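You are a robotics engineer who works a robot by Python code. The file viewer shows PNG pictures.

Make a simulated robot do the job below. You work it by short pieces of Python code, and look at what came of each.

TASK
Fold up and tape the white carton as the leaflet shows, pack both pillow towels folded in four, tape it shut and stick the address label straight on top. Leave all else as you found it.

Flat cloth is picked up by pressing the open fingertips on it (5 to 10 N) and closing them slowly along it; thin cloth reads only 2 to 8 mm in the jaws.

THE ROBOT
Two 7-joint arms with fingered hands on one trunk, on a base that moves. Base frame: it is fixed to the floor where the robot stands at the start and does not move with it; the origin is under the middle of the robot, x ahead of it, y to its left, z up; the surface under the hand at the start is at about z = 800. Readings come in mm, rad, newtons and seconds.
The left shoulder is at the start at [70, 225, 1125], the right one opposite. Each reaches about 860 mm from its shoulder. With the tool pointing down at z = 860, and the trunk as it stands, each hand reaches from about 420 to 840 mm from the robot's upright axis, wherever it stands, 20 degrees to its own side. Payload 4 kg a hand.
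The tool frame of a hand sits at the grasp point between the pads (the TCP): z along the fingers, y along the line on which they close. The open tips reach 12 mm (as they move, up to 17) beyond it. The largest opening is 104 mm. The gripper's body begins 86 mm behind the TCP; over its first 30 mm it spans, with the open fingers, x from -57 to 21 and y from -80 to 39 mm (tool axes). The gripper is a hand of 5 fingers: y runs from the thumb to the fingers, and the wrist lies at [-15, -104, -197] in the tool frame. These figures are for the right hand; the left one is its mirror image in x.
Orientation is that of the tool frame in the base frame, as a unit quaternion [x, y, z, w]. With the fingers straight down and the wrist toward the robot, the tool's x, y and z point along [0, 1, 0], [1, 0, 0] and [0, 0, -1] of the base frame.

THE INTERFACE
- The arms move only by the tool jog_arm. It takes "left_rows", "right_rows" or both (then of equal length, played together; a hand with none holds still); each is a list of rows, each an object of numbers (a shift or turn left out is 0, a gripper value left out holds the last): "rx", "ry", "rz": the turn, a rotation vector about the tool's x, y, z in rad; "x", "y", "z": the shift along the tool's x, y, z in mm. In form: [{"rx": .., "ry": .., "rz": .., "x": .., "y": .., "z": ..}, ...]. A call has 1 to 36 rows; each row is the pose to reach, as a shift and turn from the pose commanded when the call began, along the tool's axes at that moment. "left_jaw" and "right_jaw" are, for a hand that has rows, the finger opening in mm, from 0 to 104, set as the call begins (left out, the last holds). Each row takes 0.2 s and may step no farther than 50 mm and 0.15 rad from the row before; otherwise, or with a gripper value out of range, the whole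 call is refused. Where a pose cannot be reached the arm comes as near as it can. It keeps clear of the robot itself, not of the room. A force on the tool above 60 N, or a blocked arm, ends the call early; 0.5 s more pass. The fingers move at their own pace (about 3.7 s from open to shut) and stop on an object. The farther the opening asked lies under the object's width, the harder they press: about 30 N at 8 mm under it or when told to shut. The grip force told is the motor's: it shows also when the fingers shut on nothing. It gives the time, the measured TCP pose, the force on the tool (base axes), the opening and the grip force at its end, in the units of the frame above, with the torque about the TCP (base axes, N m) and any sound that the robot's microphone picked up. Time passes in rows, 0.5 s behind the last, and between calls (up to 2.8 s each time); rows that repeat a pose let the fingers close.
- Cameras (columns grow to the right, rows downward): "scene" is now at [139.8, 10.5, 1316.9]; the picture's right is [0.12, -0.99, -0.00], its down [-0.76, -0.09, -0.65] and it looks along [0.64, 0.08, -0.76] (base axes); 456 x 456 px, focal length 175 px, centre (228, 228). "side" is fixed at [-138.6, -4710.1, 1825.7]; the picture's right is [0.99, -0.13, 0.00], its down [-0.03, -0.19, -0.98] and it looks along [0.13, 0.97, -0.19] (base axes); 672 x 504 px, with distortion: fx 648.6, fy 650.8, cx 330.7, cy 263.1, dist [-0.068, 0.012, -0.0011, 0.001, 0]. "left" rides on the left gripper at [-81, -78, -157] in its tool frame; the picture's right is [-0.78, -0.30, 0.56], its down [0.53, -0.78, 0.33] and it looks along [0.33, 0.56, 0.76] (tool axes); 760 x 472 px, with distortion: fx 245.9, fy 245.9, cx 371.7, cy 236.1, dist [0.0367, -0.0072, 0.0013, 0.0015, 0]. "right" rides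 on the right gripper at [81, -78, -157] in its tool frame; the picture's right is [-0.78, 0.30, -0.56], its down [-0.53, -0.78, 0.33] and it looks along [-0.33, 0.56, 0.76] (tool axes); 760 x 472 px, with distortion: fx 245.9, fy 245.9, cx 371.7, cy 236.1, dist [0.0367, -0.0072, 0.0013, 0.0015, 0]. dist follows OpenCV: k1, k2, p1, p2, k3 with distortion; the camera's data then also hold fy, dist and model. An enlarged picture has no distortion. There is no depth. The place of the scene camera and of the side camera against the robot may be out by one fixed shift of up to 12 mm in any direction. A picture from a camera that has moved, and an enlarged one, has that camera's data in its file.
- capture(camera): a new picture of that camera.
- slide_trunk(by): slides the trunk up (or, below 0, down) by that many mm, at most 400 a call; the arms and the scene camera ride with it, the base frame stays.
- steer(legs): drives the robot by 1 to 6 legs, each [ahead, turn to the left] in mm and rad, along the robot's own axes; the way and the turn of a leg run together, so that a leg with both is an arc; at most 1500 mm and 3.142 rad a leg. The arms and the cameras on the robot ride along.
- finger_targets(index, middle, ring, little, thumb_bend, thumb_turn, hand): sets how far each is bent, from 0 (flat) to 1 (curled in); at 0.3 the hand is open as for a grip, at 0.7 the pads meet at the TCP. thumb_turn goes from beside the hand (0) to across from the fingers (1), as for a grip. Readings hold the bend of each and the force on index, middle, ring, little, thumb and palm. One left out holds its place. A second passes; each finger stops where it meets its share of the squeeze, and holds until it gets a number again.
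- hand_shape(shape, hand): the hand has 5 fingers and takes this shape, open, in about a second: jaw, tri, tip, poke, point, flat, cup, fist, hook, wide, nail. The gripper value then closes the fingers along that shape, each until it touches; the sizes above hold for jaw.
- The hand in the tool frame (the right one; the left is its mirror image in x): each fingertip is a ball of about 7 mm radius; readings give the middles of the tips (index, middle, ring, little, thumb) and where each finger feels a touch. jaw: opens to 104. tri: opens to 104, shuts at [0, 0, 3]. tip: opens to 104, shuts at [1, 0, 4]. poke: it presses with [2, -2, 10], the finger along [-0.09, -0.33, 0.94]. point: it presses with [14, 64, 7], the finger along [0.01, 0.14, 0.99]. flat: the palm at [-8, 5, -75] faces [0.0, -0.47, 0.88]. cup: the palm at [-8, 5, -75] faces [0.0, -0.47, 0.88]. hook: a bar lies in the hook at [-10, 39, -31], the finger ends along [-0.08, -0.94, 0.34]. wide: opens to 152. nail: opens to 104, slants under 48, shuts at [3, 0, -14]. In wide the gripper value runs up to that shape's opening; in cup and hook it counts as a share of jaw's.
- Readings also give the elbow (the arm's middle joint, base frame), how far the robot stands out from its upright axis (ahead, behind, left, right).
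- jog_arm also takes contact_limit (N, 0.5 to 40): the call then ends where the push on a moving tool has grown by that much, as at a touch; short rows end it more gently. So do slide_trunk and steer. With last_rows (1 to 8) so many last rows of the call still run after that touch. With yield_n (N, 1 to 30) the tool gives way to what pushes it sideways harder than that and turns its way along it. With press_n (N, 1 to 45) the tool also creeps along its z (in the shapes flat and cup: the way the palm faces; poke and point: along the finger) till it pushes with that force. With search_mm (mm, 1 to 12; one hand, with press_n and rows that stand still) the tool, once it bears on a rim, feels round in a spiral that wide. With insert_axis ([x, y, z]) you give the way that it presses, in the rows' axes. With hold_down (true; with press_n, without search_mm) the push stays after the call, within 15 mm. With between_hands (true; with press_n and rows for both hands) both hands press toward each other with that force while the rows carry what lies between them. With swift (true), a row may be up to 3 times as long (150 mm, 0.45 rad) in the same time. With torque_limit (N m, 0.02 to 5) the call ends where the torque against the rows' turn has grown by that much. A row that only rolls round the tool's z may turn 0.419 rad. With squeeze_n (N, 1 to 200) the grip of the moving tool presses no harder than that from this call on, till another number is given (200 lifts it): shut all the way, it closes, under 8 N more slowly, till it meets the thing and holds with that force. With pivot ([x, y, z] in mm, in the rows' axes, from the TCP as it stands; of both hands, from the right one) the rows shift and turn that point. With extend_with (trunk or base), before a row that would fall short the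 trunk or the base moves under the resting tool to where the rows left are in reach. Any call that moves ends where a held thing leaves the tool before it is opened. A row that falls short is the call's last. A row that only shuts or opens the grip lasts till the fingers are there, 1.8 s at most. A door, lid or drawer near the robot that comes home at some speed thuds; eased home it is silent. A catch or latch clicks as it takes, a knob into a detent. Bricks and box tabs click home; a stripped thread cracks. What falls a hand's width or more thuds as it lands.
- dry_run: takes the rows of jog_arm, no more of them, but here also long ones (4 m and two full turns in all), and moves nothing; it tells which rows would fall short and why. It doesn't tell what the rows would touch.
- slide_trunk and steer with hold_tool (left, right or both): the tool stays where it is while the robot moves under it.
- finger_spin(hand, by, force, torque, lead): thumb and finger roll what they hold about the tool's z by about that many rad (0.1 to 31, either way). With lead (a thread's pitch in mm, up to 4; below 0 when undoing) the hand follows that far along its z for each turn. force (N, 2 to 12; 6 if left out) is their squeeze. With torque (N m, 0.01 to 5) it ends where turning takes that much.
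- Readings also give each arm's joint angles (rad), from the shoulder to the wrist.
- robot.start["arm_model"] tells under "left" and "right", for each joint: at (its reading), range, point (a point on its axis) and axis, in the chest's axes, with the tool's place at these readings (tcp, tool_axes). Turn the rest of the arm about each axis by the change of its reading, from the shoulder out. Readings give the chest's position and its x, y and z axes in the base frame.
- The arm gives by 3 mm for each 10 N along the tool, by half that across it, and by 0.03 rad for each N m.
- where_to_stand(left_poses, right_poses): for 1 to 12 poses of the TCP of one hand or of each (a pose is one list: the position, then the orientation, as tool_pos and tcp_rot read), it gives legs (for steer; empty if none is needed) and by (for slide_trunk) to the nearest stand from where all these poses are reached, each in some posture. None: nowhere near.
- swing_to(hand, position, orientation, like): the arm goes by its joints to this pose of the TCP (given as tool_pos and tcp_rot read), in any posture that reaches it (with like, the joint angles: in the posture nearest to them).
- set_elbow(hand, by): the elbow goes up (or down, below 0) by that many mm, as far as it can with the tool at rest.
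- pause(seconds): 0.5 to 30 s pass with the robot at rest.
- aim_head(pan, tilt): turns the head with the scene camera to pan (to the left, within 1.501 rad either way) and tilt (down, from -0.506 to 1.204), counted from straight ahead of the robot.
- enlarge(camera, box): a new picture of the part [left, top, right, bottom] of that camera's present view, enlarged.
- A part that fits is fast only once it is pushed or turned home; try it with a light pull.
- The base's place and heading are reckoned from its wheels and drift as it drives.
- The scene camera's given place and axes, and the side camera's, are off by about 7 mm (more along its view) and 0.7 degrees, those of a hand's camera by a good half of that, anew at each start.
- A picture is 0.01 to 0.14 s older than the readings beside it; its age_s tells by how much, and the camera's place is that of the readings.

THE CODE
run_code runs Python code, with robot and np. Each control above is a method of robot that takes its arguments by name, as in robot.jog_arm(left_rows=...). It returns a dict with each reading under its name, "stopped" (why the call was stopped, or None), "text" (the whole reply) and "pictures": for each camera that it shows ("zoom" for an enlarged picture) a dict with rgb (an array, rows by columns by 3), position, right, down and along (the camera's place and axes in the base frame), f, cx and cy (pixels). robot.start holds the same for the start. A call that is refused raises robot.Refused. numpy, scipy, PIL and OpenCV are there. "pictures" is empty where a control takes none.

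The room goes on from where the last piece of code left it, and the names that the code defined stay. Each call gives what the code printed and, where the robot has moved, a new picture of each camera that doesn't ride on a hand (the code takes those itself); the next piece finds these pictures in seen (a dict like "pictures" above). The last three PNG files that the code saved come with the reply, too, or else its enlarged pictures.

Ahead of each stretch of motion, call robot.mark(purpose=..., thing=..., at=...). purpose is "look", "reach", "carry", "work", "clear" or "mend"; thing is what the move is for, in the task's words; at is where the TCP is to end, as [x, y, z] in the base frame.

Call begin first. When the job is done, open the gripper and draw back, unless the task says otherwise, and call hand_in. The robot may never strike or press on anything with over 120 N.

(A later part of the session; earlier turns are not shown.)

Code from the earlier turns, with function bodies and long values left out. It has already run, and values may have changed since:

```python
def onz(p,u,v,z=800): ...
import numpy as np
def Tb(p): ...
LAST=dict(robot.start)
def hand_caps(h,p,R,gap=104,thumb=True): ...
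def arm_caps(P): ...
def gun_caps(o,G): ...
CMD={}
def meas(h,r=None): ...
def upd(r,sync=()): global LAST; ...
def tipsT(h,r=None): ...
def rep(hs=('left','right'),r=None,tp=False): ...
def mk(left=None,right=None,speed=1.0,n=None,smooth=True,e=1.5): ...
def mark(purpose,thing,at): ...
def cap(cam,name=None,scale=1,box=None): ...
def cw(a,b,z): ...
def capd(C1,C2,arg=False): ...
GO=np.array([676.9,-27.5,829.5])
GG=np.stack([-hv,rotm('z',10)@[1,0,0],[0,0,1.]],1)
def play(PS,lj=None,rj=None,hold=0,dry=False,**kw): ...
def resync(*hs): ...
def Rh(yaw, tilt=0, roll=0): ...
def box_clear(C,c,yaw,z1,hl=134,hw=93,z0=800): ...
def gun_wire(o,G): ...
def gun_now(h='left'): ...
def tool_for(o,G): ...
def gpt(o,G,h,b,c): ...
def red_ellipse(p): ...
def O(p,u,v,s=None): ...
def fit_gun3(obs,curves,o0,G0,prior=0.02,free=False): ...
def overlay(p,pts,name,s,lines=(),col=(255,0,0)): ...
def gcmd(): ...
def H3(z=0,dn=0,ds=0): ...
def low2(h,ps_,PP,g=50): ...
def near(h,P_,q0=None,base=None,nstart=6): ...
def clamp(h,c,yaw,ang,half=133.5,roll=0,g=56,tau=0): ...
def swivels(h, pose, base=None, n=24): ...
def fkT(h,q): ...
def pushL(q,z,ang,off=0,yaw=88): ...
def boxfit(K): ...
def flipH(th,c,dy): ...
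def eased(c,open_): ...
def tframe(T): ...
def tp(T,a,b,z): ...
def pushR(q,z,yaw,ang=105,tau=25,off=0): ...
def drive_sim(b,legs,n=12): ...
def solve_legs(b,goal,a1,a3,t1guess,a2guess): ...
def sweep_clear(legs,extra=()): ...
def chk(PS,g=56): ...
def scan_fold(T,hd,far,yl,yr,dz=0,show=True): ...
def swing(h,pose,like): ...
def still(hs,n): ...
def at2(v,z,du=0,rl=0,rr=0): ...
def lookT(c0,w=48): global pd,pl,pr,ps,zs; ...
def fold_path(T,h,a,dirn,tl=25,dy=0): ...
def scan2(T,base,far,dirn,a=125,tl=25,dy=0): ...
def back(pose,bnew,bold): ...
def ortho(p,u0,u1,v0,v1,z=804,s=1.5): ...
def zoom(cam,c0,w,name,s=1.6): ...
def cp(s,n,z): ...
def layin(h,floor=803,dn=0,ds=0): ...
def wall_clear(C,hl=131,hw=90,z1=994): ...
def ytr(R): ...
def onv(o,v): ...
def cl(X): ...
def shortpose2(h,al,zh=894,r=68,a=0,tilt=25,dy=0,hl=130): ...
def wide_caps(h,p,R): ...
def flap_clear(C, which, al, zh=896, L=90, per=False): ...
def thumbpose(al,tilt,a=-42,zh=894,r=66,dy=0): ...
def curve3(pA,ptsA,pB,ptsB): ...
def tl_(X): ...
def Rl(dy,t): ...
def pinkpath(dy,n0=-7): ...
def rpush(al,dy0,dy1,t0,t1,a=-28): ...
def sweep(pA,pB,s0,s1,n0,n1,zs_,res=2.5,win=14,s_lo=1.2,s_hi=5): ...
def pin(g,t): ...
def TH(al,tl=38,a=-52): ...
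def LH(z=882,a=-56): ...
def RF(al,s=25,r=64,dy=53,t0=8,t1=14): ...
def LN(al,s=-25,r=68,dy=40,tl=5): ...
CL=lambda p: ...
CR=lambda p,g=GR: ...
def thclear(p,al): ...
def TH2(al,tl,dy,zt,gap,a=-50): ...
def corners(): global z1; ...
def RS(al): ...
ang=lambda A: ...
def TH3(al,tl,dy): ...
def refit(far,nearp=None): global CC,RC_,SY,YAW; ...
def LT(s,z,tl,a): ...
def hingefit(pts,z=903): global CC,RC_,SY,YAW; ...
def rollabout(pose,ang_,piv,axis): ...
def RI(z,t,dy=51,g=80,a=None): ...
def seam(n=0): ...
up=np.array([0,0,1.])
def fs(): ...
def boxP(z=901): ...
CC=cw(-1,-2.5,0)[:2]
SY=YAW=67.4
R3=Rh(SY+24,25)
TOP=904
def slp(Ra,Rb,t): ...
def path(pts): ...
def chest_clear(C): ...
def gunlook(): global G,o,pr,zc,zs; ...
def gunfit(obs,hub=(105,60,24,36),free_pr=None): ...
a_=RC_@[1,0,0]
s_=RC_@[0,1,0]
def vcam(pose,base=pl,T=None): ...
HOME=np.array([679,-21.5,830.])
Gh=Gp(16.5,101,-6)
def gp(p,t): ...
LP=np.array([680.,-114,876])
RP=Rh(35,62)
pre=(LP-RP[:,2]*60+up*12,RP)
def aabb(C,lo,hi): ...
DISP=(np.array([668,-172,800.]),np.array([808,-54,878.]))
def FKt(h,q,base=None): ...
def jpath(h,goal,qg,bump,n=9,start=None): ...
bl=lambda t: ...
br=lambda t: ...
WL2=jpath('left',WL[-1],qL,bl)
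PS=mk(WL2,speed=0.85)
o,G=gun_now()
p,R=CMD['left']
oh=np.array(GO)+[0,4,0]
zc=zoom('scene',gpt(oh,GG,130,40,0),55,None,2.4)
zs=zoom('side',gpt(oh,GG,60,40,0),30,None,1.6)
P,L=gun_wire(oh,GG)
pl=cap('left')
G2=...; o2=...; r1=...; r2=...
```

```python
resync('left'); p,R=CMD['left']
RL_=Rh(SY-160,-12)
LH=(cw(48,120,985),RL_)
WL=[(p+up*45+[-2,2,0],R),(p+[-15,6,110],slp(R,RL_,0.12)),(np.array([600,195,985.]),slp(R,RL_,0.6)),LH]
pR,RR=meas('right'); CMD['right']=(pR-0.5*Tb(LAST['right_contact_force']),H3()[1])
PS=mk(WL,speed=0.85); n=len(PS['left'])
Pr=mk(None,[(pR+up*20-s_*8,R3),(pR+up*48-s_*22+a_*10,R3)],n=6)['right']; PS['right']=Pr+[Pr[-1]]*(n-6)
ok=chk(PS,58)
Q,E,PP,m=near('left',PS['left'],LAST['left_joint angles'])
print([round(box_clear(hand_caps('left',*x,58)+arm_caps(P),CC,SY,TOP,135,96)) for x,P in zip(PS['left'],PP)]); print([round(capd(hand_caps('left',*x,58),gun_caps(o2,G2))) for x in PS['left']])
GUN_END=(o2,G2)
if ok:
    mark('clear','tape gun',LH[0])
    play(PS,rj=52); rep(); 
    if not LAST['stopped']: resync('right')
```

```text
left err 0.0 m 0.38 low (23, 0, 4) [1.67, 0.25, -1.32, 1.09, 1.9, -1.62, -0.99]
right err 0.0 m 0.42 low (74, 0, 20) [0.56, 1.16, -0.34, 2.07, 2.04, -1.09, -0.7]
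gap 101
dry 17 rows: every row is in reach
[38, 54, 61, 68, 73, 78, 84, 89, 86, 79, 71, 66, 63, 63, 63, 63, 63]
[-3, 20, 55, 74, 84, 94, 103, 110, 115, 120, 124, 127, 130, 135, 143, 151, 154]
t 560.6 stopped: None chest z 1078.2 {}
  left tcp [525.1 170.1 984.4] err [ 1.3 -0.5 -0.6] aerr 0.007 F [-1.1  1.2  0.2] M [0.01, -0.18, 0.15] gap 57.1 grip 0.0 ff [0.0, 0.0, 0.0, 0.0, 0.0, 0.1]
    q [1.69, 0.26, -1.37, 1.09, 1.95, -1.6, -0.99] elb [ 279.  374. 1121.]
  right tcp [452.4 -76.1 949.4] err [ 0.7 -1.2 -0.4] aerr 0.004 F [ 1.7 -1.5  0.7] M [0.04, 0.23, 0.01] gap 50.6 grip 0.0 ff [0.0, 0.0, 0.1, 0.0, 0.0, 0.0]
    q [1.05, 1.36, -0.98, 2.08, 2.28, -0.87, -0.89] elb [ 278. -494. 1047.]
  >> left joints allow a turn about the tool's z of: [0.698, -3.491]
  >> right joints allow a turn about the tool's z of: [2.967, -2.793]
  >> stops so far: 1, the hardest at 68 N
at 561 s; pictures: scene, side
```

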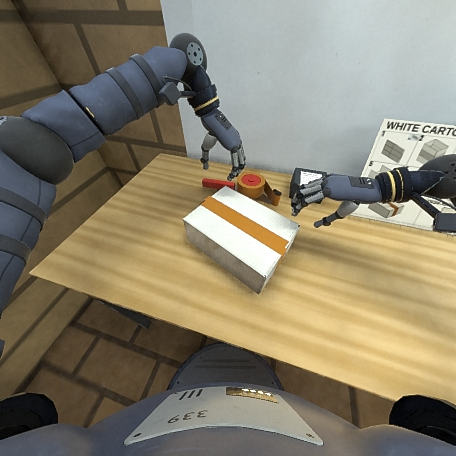

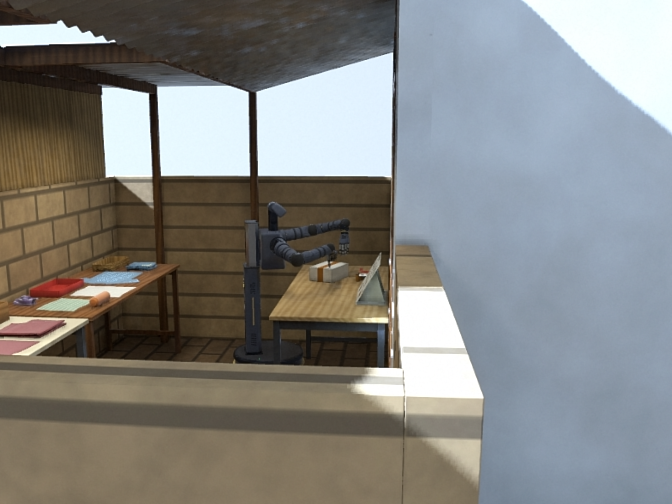

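```python
PSI=35
def lab_pose(a,s,z,pitch,dy=0): return (cw(a,s,z),Rh(SY+PSI+dy,90-pitch))
pin=(LP,RP)
for qs in ([1.0,1.4,-1.5,1.9,1.8,0.6,-0.5],[0.7,1.3,-1.1,1.9,1.9,0.4,-0.6],[1.4,1.4,-1.9,1.9,1.6,0.6,-0.3]):
    X=[pre,pin,(LP+[-25,0,30],RP),(np.array([600,-90,960.]),Rh(55,64)),(np.array([520,-30,965.]),Rh(82,66)),lab_pose(45,-46,950,24),lab_pose(45,-46,930,20),lab_pose(45,-90,935,20)]
    Q,E,PP,m=near('right',X,qs); print('m',round(m,2),E.max().round(1))
    for x,q,P in zip(X,Q,PP): print('  ',q.round(2).tolist(),P[3].round(),P[5].round(),round(box_clear(hand_caps('right',*x,10)+arm_caps(P),CC,SY,TOP,133,94)),low2('right',[x],[P],10)[0])
ps=cap('scene'); zc=zoom('scene',cw(0,0,900),70,None,2.4); Pb,Lb=boxP(903); overlay(zc,Pb,'zc.png',2.4,Lb)
pr=cap('right'); overlay(pr,np.vstack([Pb,[[668.6,-75.9,876],[668.6,-151.5,876],[784,-75.7,876],[784,-151.3,876]]]),'r.png',1.5,Lb)
```

```text
m 0.56 0.0
   [0.98, 1.38, -1.45, 1.95, 1.81, 0.6, -0.49] [ 270. -497. 1035.] [ 462. -285.  917.] 79 69
   [0.95, 1.19, -1.42, 1.74, 1.74, 0.6, -0.46] [ 310. -463.  997.] [ 506. -254.  876.] 43 28
   [0.94, 1.27, -1.37, 1.89, 1.87, 0.58, -0.59] [ 293. -479. 1012.] [ 481. -254.  906.] 44 58
   [1.0, 1.37, -1.33, 1.93, 1.13, 0.46, 0.22] [ 274. -495. 1036.] [ 484. -281.  953.] 105 105
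   [1.13, 1.27, -1.45, 1.87, 0.5, 0.71, 0.85] [ 303. -476. 1030.] [ 504. -253.  950.] 46 102
   [1.17, 1.1, -1.51, 1.8, 0.26, 0.9, 1.05] [ 343. -439. 1014.] [ 520. -196.  935.] 20 87
   [1.06, 1.06, -1.46, 1.74, 0.3, 0.97, 0.97] [ 343. -432.  993.] [ 519. -194.  899.] -2 51
   [1.02, 1.18, -1.44, 1.81, 0.29, 1.03, 0.98] [ 315. -461. 1006.] [ 502. -235.  904.] 3 56
m 0.56 0.0
   [0.65, 1.36, -1.06, 1.95, 1.79, 0.53, -0.52] [ 260. -499. 1015.] [ 462. -285.  917.] 79 69
   [0.67, 1.15, -1.06, 1.74, 1.68, 0.48, -0.49] [ 293. -463.  965.] [ 506. -254.  876.] 43 28
   [0.64, 1.23, -1.02, 1.89, 1.86, 0.48, -0.65] [ 280. -479.  983.] [ 481. -254.  906.] 44 58
   [0.72, 1.34, -1.01, 1.93, 1.01, 0.4, 0.3] [ 268. -495. 1017.] [ 484. -281.  953.] 105 105
   [0.95, 1.26, -1.24, 1.87, 0.39, 0.68, 0.93] [ 298. -476. 1014.] [ 504. -253.  950.] 46 102
   [1.04, 1.09, -1.34, 1.8, 0.16, 0.89, 1.14] [ 336. -439.  996.] [ 520. -196.  935.] 20 87
   [0.94, 1.05, -1.31, 1.74, 0.2, 0.96, 1.04] [ 335. -432.  976.] [ 519. -194.  899.] -2 51
   [0.89, 1.17, -1.28, 1.81, 0.22, 1.02, 1.03] [ 309. -462.  992.] [ 502. -235.  904.] 3 56
m 0.56 0.0
   [1.28, 1.38, -1.78, 1.95, 1.83, 0.66, -0.46] [ 277. -495. 1051.] [ 462. -285.  917.] 79 69
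   [1.17, 1.19, -1.71, 1.74, 1.79, 0.69, -0.43] [ 322. -459. 1021.] [ 506. -254.  876.] 43 28
   [1.15, 1.27, -1.63, 1.89, 1.89, 0.65, -0.55] [ 302. -477. 1029.] [ 481. -254.  906.] 44 58
   [1.2, 1.37, -1.55, 1.93, 1.19, 0.5, 0.18] [ 279. -494. 1048.] [ 484. -281.  953.] 105 105
   [1.27, 1.27, -1.62, 1.87, 0.57, 0.73, 0.79] [ 307. -475. 1043.] [ 504. -253.  950.] 46 102
   [1.28, 1.1, -1.64, 1.8, 0.34, 0.92, 0.99] [ 348. -437. 1028.] [ 520. -196.  935.] 20 87
   [1.15, 1.06, -1.58, 1.74, 0.36, 0.99, 0.92] [ 348. -431. 1006.] [ 519. -194.  899.] -2 51
   [1.11, 1.19, -1.55, 1.81, 0.33, 1.04, 0.94] [ 319. -460. 1015.] [ 502. -235.  904.] 3 56
at 561 s; pictures: zc.png, r.png
```

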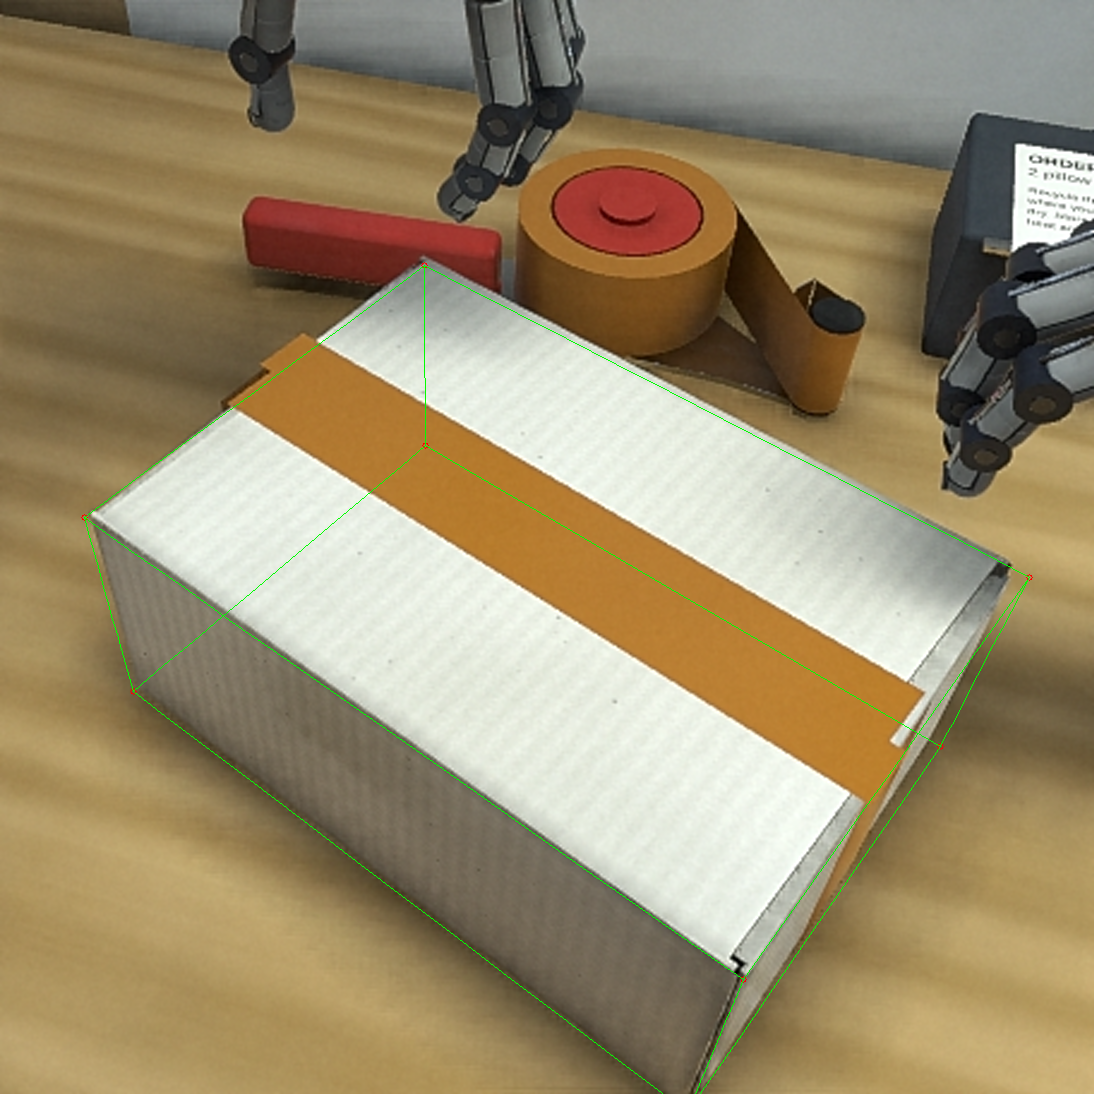

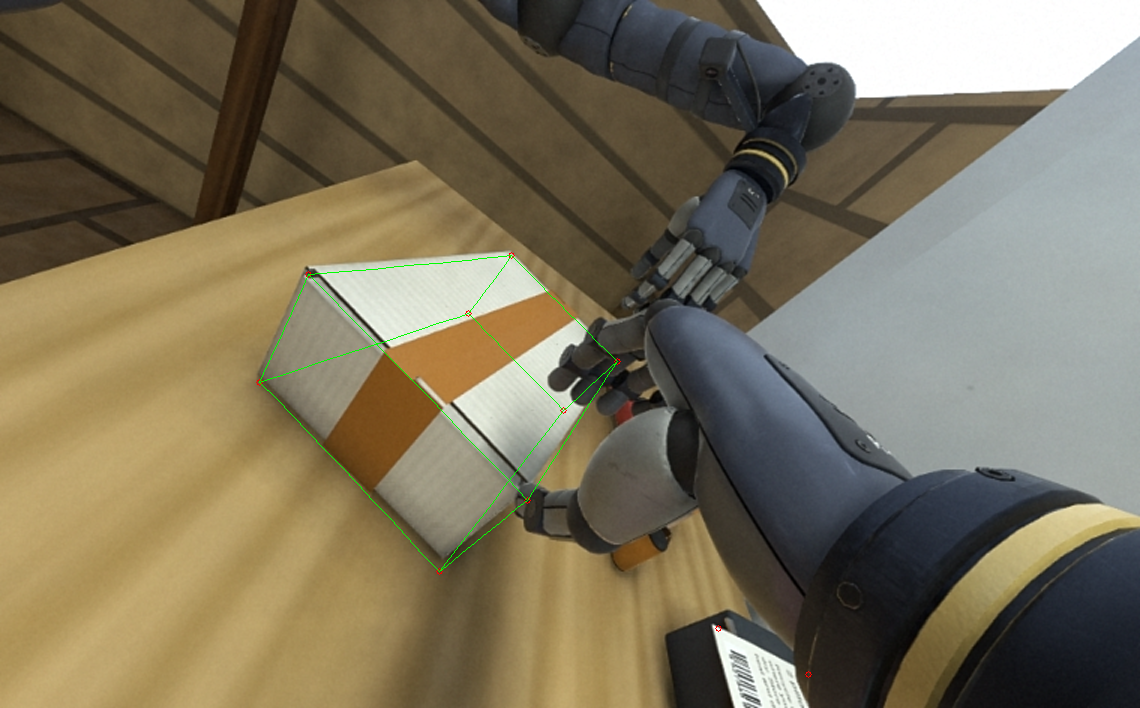

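```python
qR=near('right',[pre],[1.1,1.38,-1.6,1.95,1.82,0.62,-0.48])[0][-1]
J=jpath('right',pre,qR,lambda t:0)
cb=[round(box_clear(hand_caps('right',*x,52),CC,SY,TOP,133,94)) for x in J]; cd=[round(aabb(hand_caps('right',*x,52),*DISP)) for x in J]; print(cb,cd)
if min(cb)>15 and min(cd)>15:
    mark('reach','address label',LP)
    swing('right',pre,qR); rep(('right',))
    upd(robot.hand_shape(shape='tri',hand='right')); print(LAST['right_fingertips'],LAST['right_finger_gap'],LAST['right_bend'])
pr=cap('right'); LB=np.array([[668.6,-75.9,876],[668.6,-151.5,876],[784,-151.3,876],[784,-75.7,876]]); overlay(pr,LB,'r.png',1.5,[(0,1),(1,2),(2,3),(3,0)])
zr=zoom('right',np.array([690,-114,876.]),90,'zr.png',1.5)
zs=zoom('side',np.array([670,-114,876.]),20,'zs.png',1.6)
```

```text
[20, 38, 62, 80, 96, 85, 79, 79] [157, 124, 95, 72, 58, 53, 43, 36]
t 563.5 stopped: None chest z 1077.7 {}
  right tcp [ 636.8 -143.9  916.1] err [ 0.2  0.4 -0.1] aerr 0.004 F [ 1.6 -1.7  0.6] M [0.17, 0.19, 0.09] gap 50.6 grip 0.0 ff [0.1, 0.0, 0.1, 0.0, 0.1, 0.1]
    q [1.0, 1.38, -1.46, 1.96, 1.82, 0.6, -0.5] elb [ 269. -498. 1036.]
  >> stops so far: 1, the hardest at 68 N
[[8.5, 57.7, 3.1], [-9.0, 57.8, 4.1], [-25.0, -7.6, -51.2], [-36.0, -9.0, -56.6], [-0.6, -59.2, 0.7]] 95.6 [0.31, 0.31, 0.92, 0.93, 0.34, 0.98]
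at 565 s; pictures: scene, side, r.png, zr.png, zs.png
```

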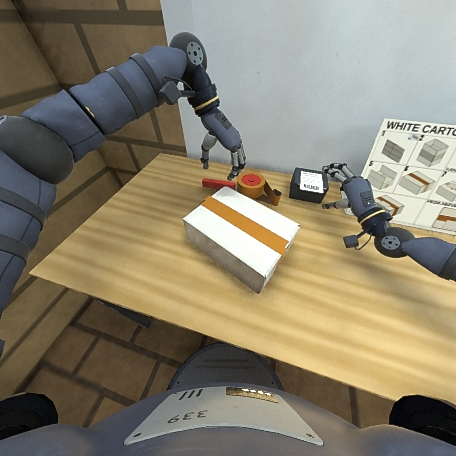

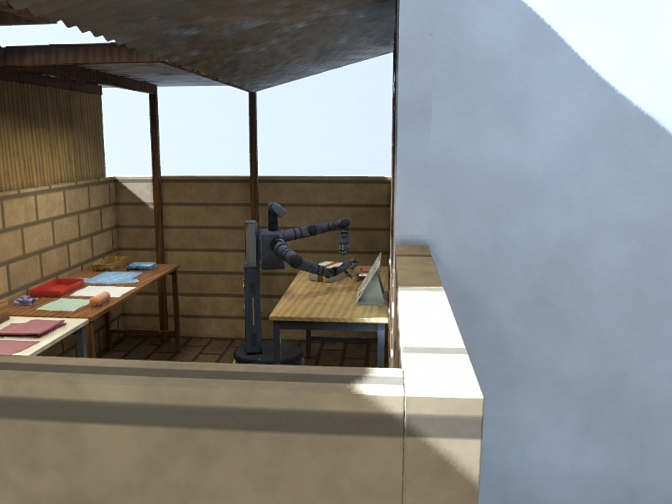

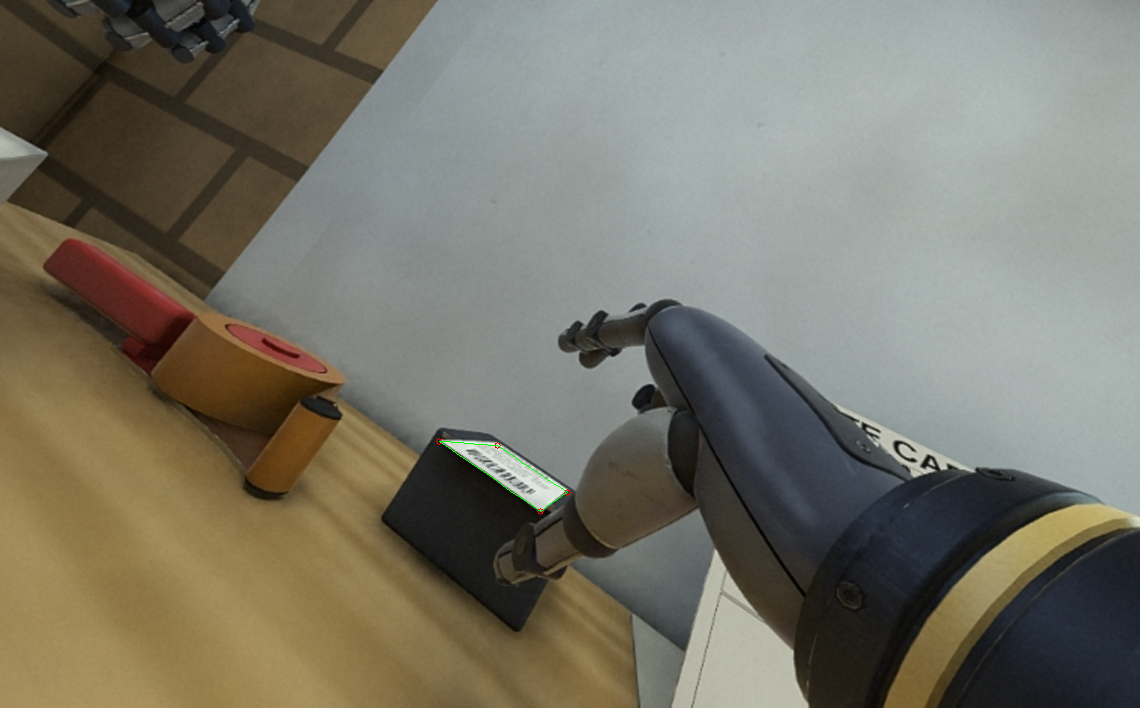

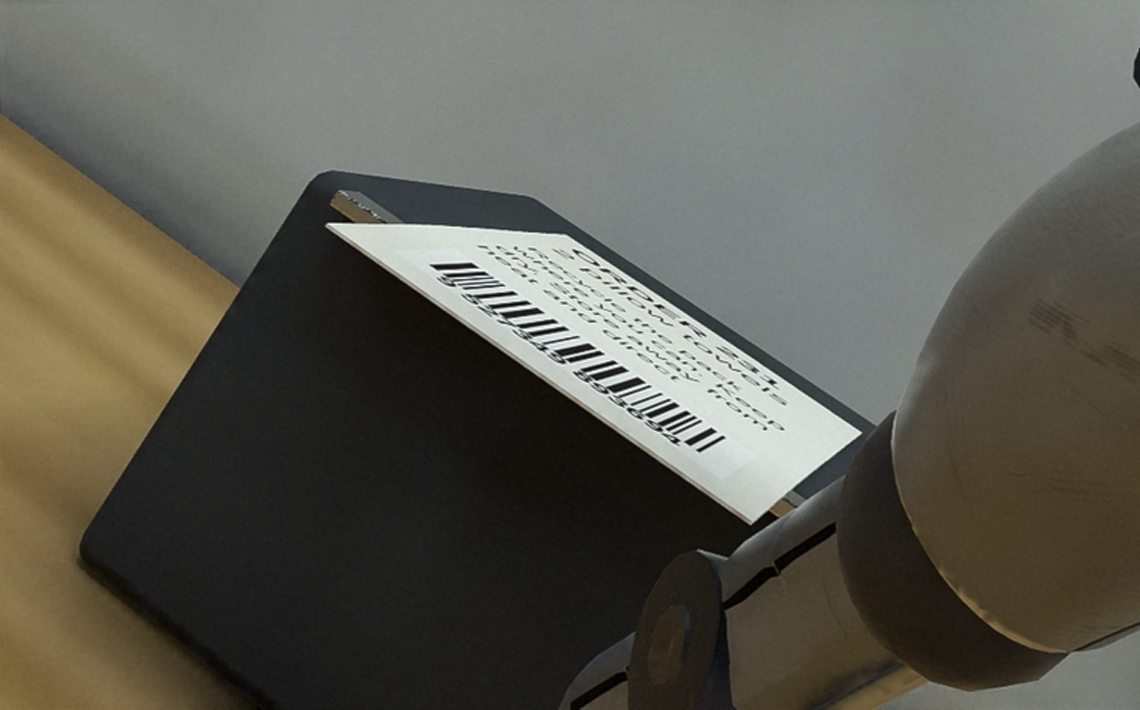

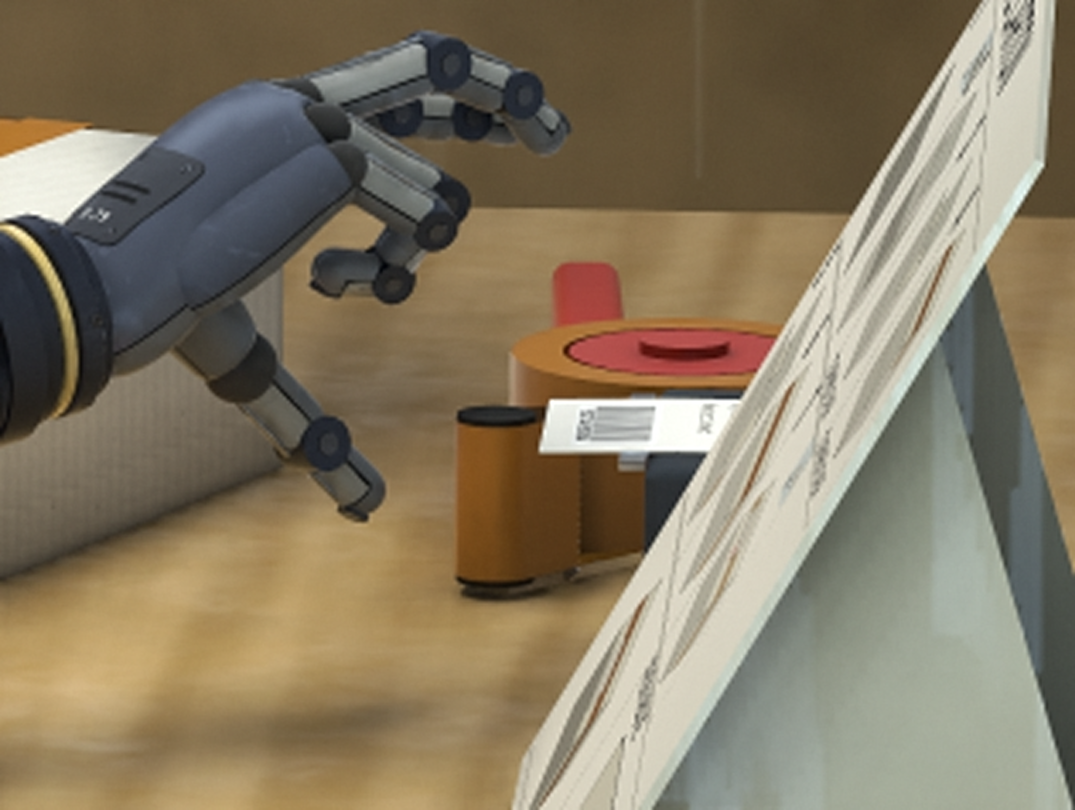

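```python
zd=zoom('scene',np.array([720,-118,870.]),22,'zd.png',2.4)
overlay(zr,np.vstack([LB,tipsT('right')]),'zr.png',1.5,[(0,1),(1,2),(2,3),(3,0)])
overlay(zs,np.vstack([LB,tipsT('right')]),'zs.png',1.6,[(0,1),(1,2),(2,3),(3,0)])
```

```text
at 565 s; pictures: zd.png, zr.png, zs.png
```

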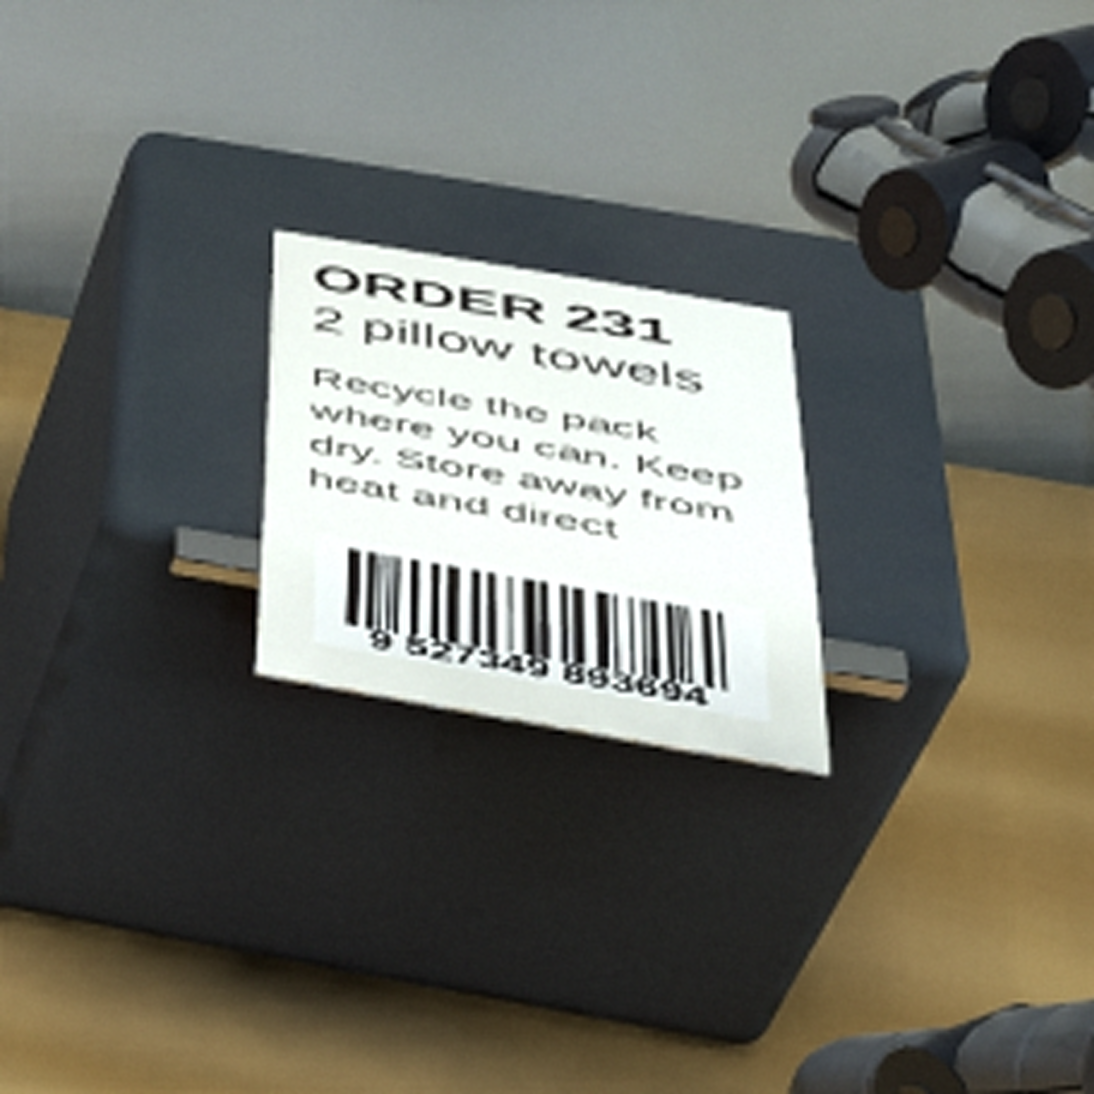

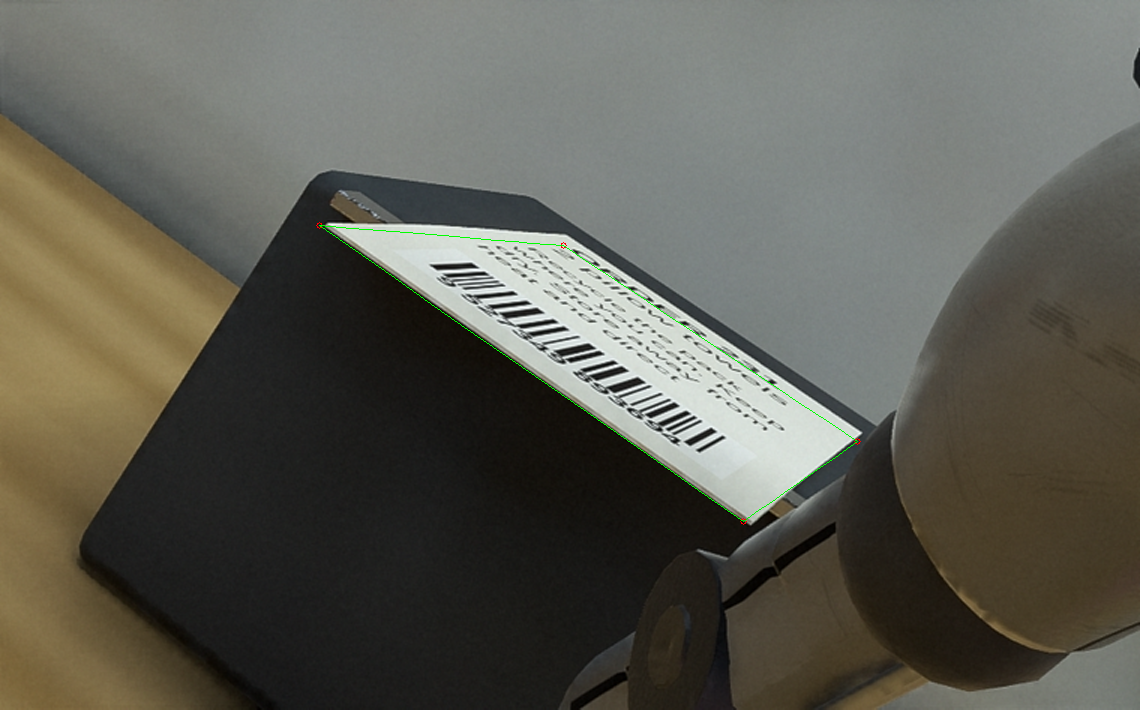

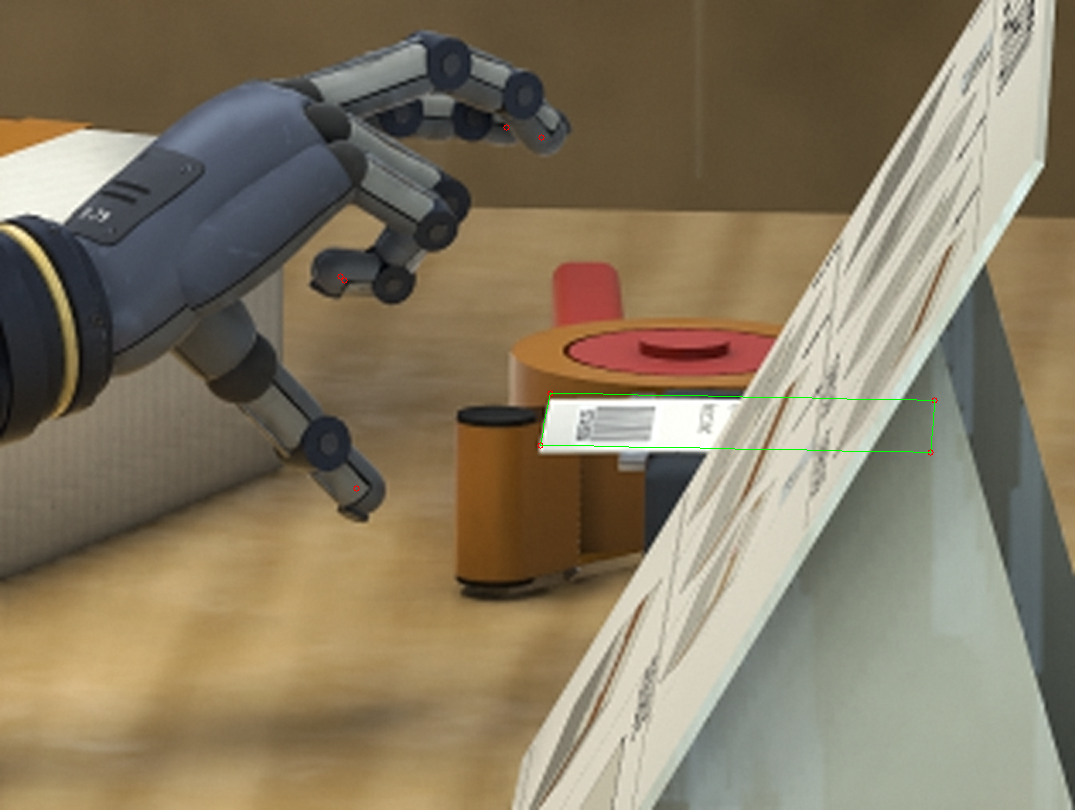

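```python
PSI=30; RP=Rh(PSI,62); LP=np.array([681.3,-120,879.])
mark('reach','address label',LP)
PS=mk(None,[(np.array([648,-138,895.]),slp(pre[1],RP,0.6)),(np.array([661,-131,882.]),RP),(LP,RP)],n=11)
print([round(box_clear(hand_caps('right',*x,30),CC,SY,TOP,133,94)) for x in PS['right']][-3:])
play(PS,rj=24,squeeze_n=10); rep(('right',),tp=True)
zr=zoom('right',np.array([685,-118,876.]),90,'zr.png',1.5)
zs=zoom('side',np.array([670,-114,876.]),16,'zs.png',1.6)
zd=zoom('scene',np.array([700,-118,875.]),22,'zd.png',2.4)
```

```text
[35, 32, 31]
t 567.4 stopped: None chest z 1077.7 {}
  right tcp [ 681.7 -119.6  879.5] err [0.4 0.4 0.5] aerr 0.006 F [ 2.2 -2.6  1.2] M [-0.03, 0.35, 0.42] gap 23.0 grip 0.1 ff [0.0, 0.0, 0.0, 0.1, 0.1, 0.0]
    q [0.97, 1.19, -1.45, 1.79, 1.95, 0.67, -0.65] elb [ 310. -463. 1000.]
    tips [[688.1, -105.8, 894.4], [697.0, -121.9, 894.5], [648.6, -167.1, 899.0], [648.9, -179.5, 901.9], [675.7, -123.1, 860.2]]
  >> right joints allow a turn about the tool's z of: [1.222, -4.712]
  >> stops so far: 1, the hardest at 68 N
at 567 s; pictures: scene, side, zr.png, zs.png, zd.png
```

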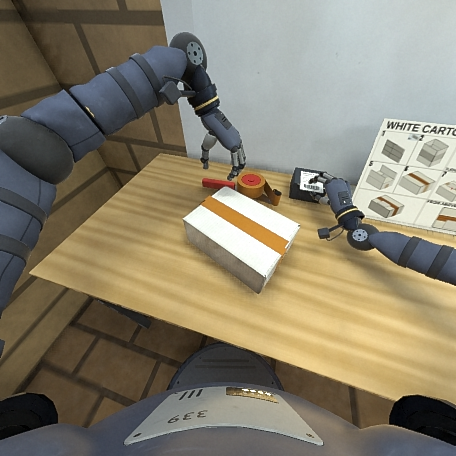

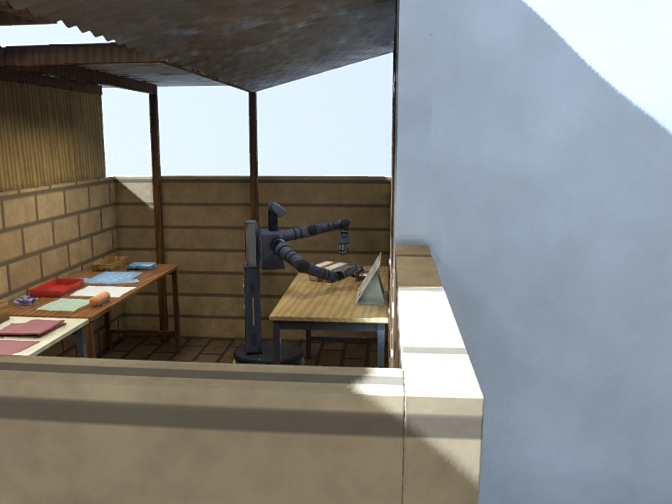

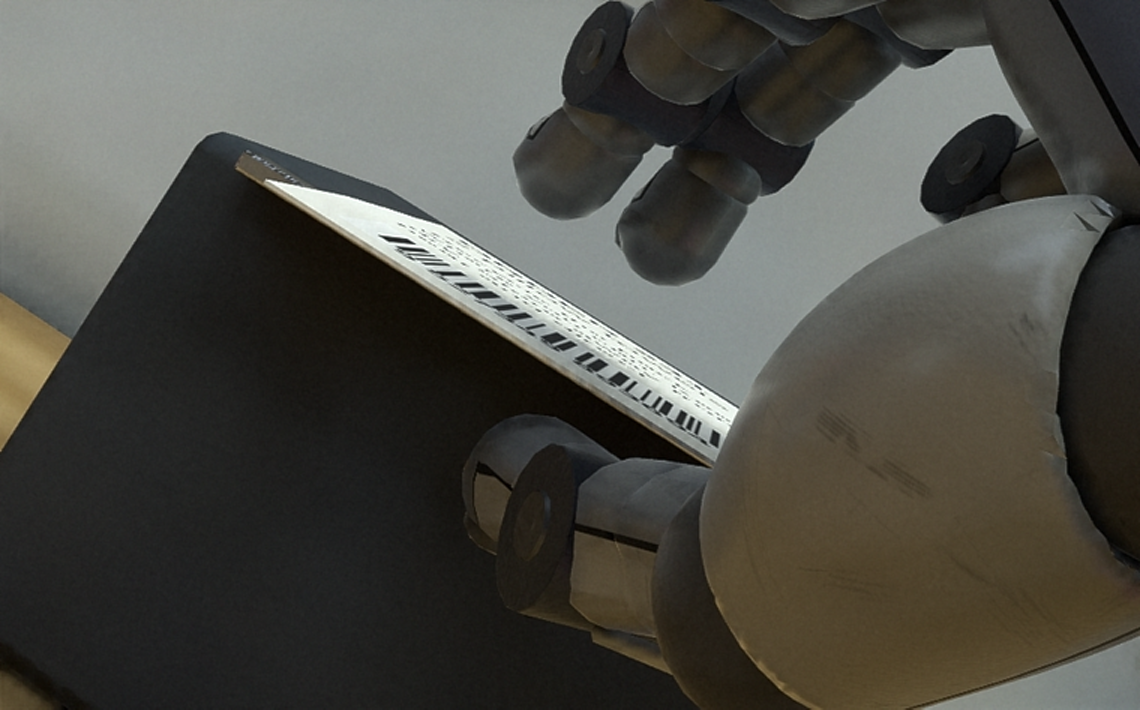

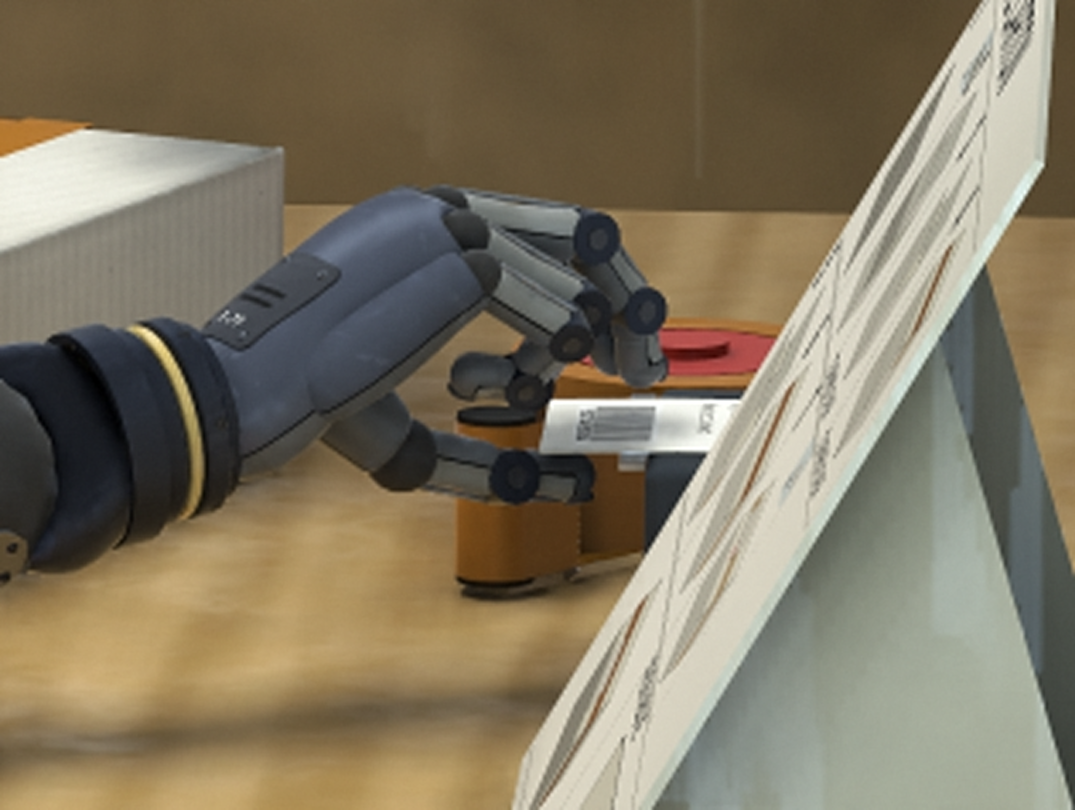

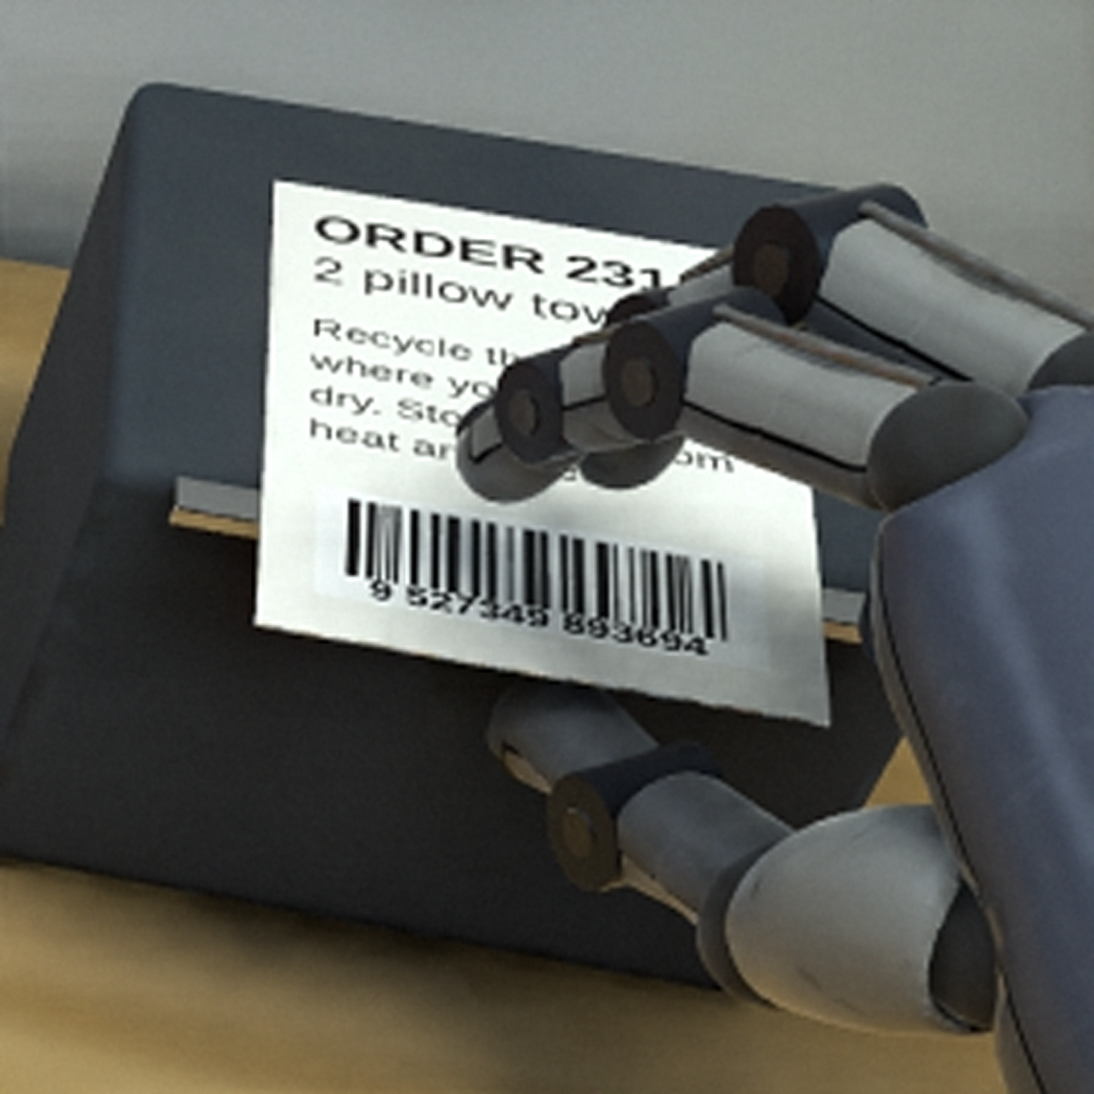

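```python
mark('reach','address label',LP)
play({'right':[(LP+[0.5,0,-1],RP)]*6},rj=0,squeeze_n=10); rep(('right',),tp=True); print(LAST['right_touch'],LAST['right_bend'])
zr=zoom('right',np.array([685,-118,876.]),90,'zr.png',1.5)
zs=zoom('side',np.array([670,-114,876.]),16,'zs.png',1.6)
zd=zoom('scene',np.array([700,-118,875.]),22,'zd.png',2.4)
```

```text
t 569.0 stopped: None chest z 1077.7 {}
  right tcp [ 682.5 -119.3  880.3] err [0.7 0.7 2.3] aerr 0.005 F [ 2.9 -1.3  4.3] M [0.07, 0.22, 0.26] gap 0.6 grip 9.8 ff [5.1, 6.5, 0.0, 0.0, 7.5, 0.1]
    q [0.97, 1.19, -1.45, 1.79, 1.94, 0.67, -0.65] elb [ 311. -462.  999.]
    tips [[683.9, -108.4, 883.6], [691.1, -124.1, 882.7], [645.9, -169.3, 901.8], [647.0, -181.0, 903.3], [680.9, -120.5, 873.5]]
  >> right joints allow a turn about the tool's z of: [1.222, -4.712]
  >> stops so far: 1, the hardest at 68 N
[[9.8, 0.1, 5.9], [-7.2, 0.7, 8.6], None, None, [0.5, -2.9, -1.5]] [0.7, 0.71, 0.98, 0.99, 0.69, 1.0]
at 569 s; pictures: scene, side, zr.png, zs.png, zd.png
```

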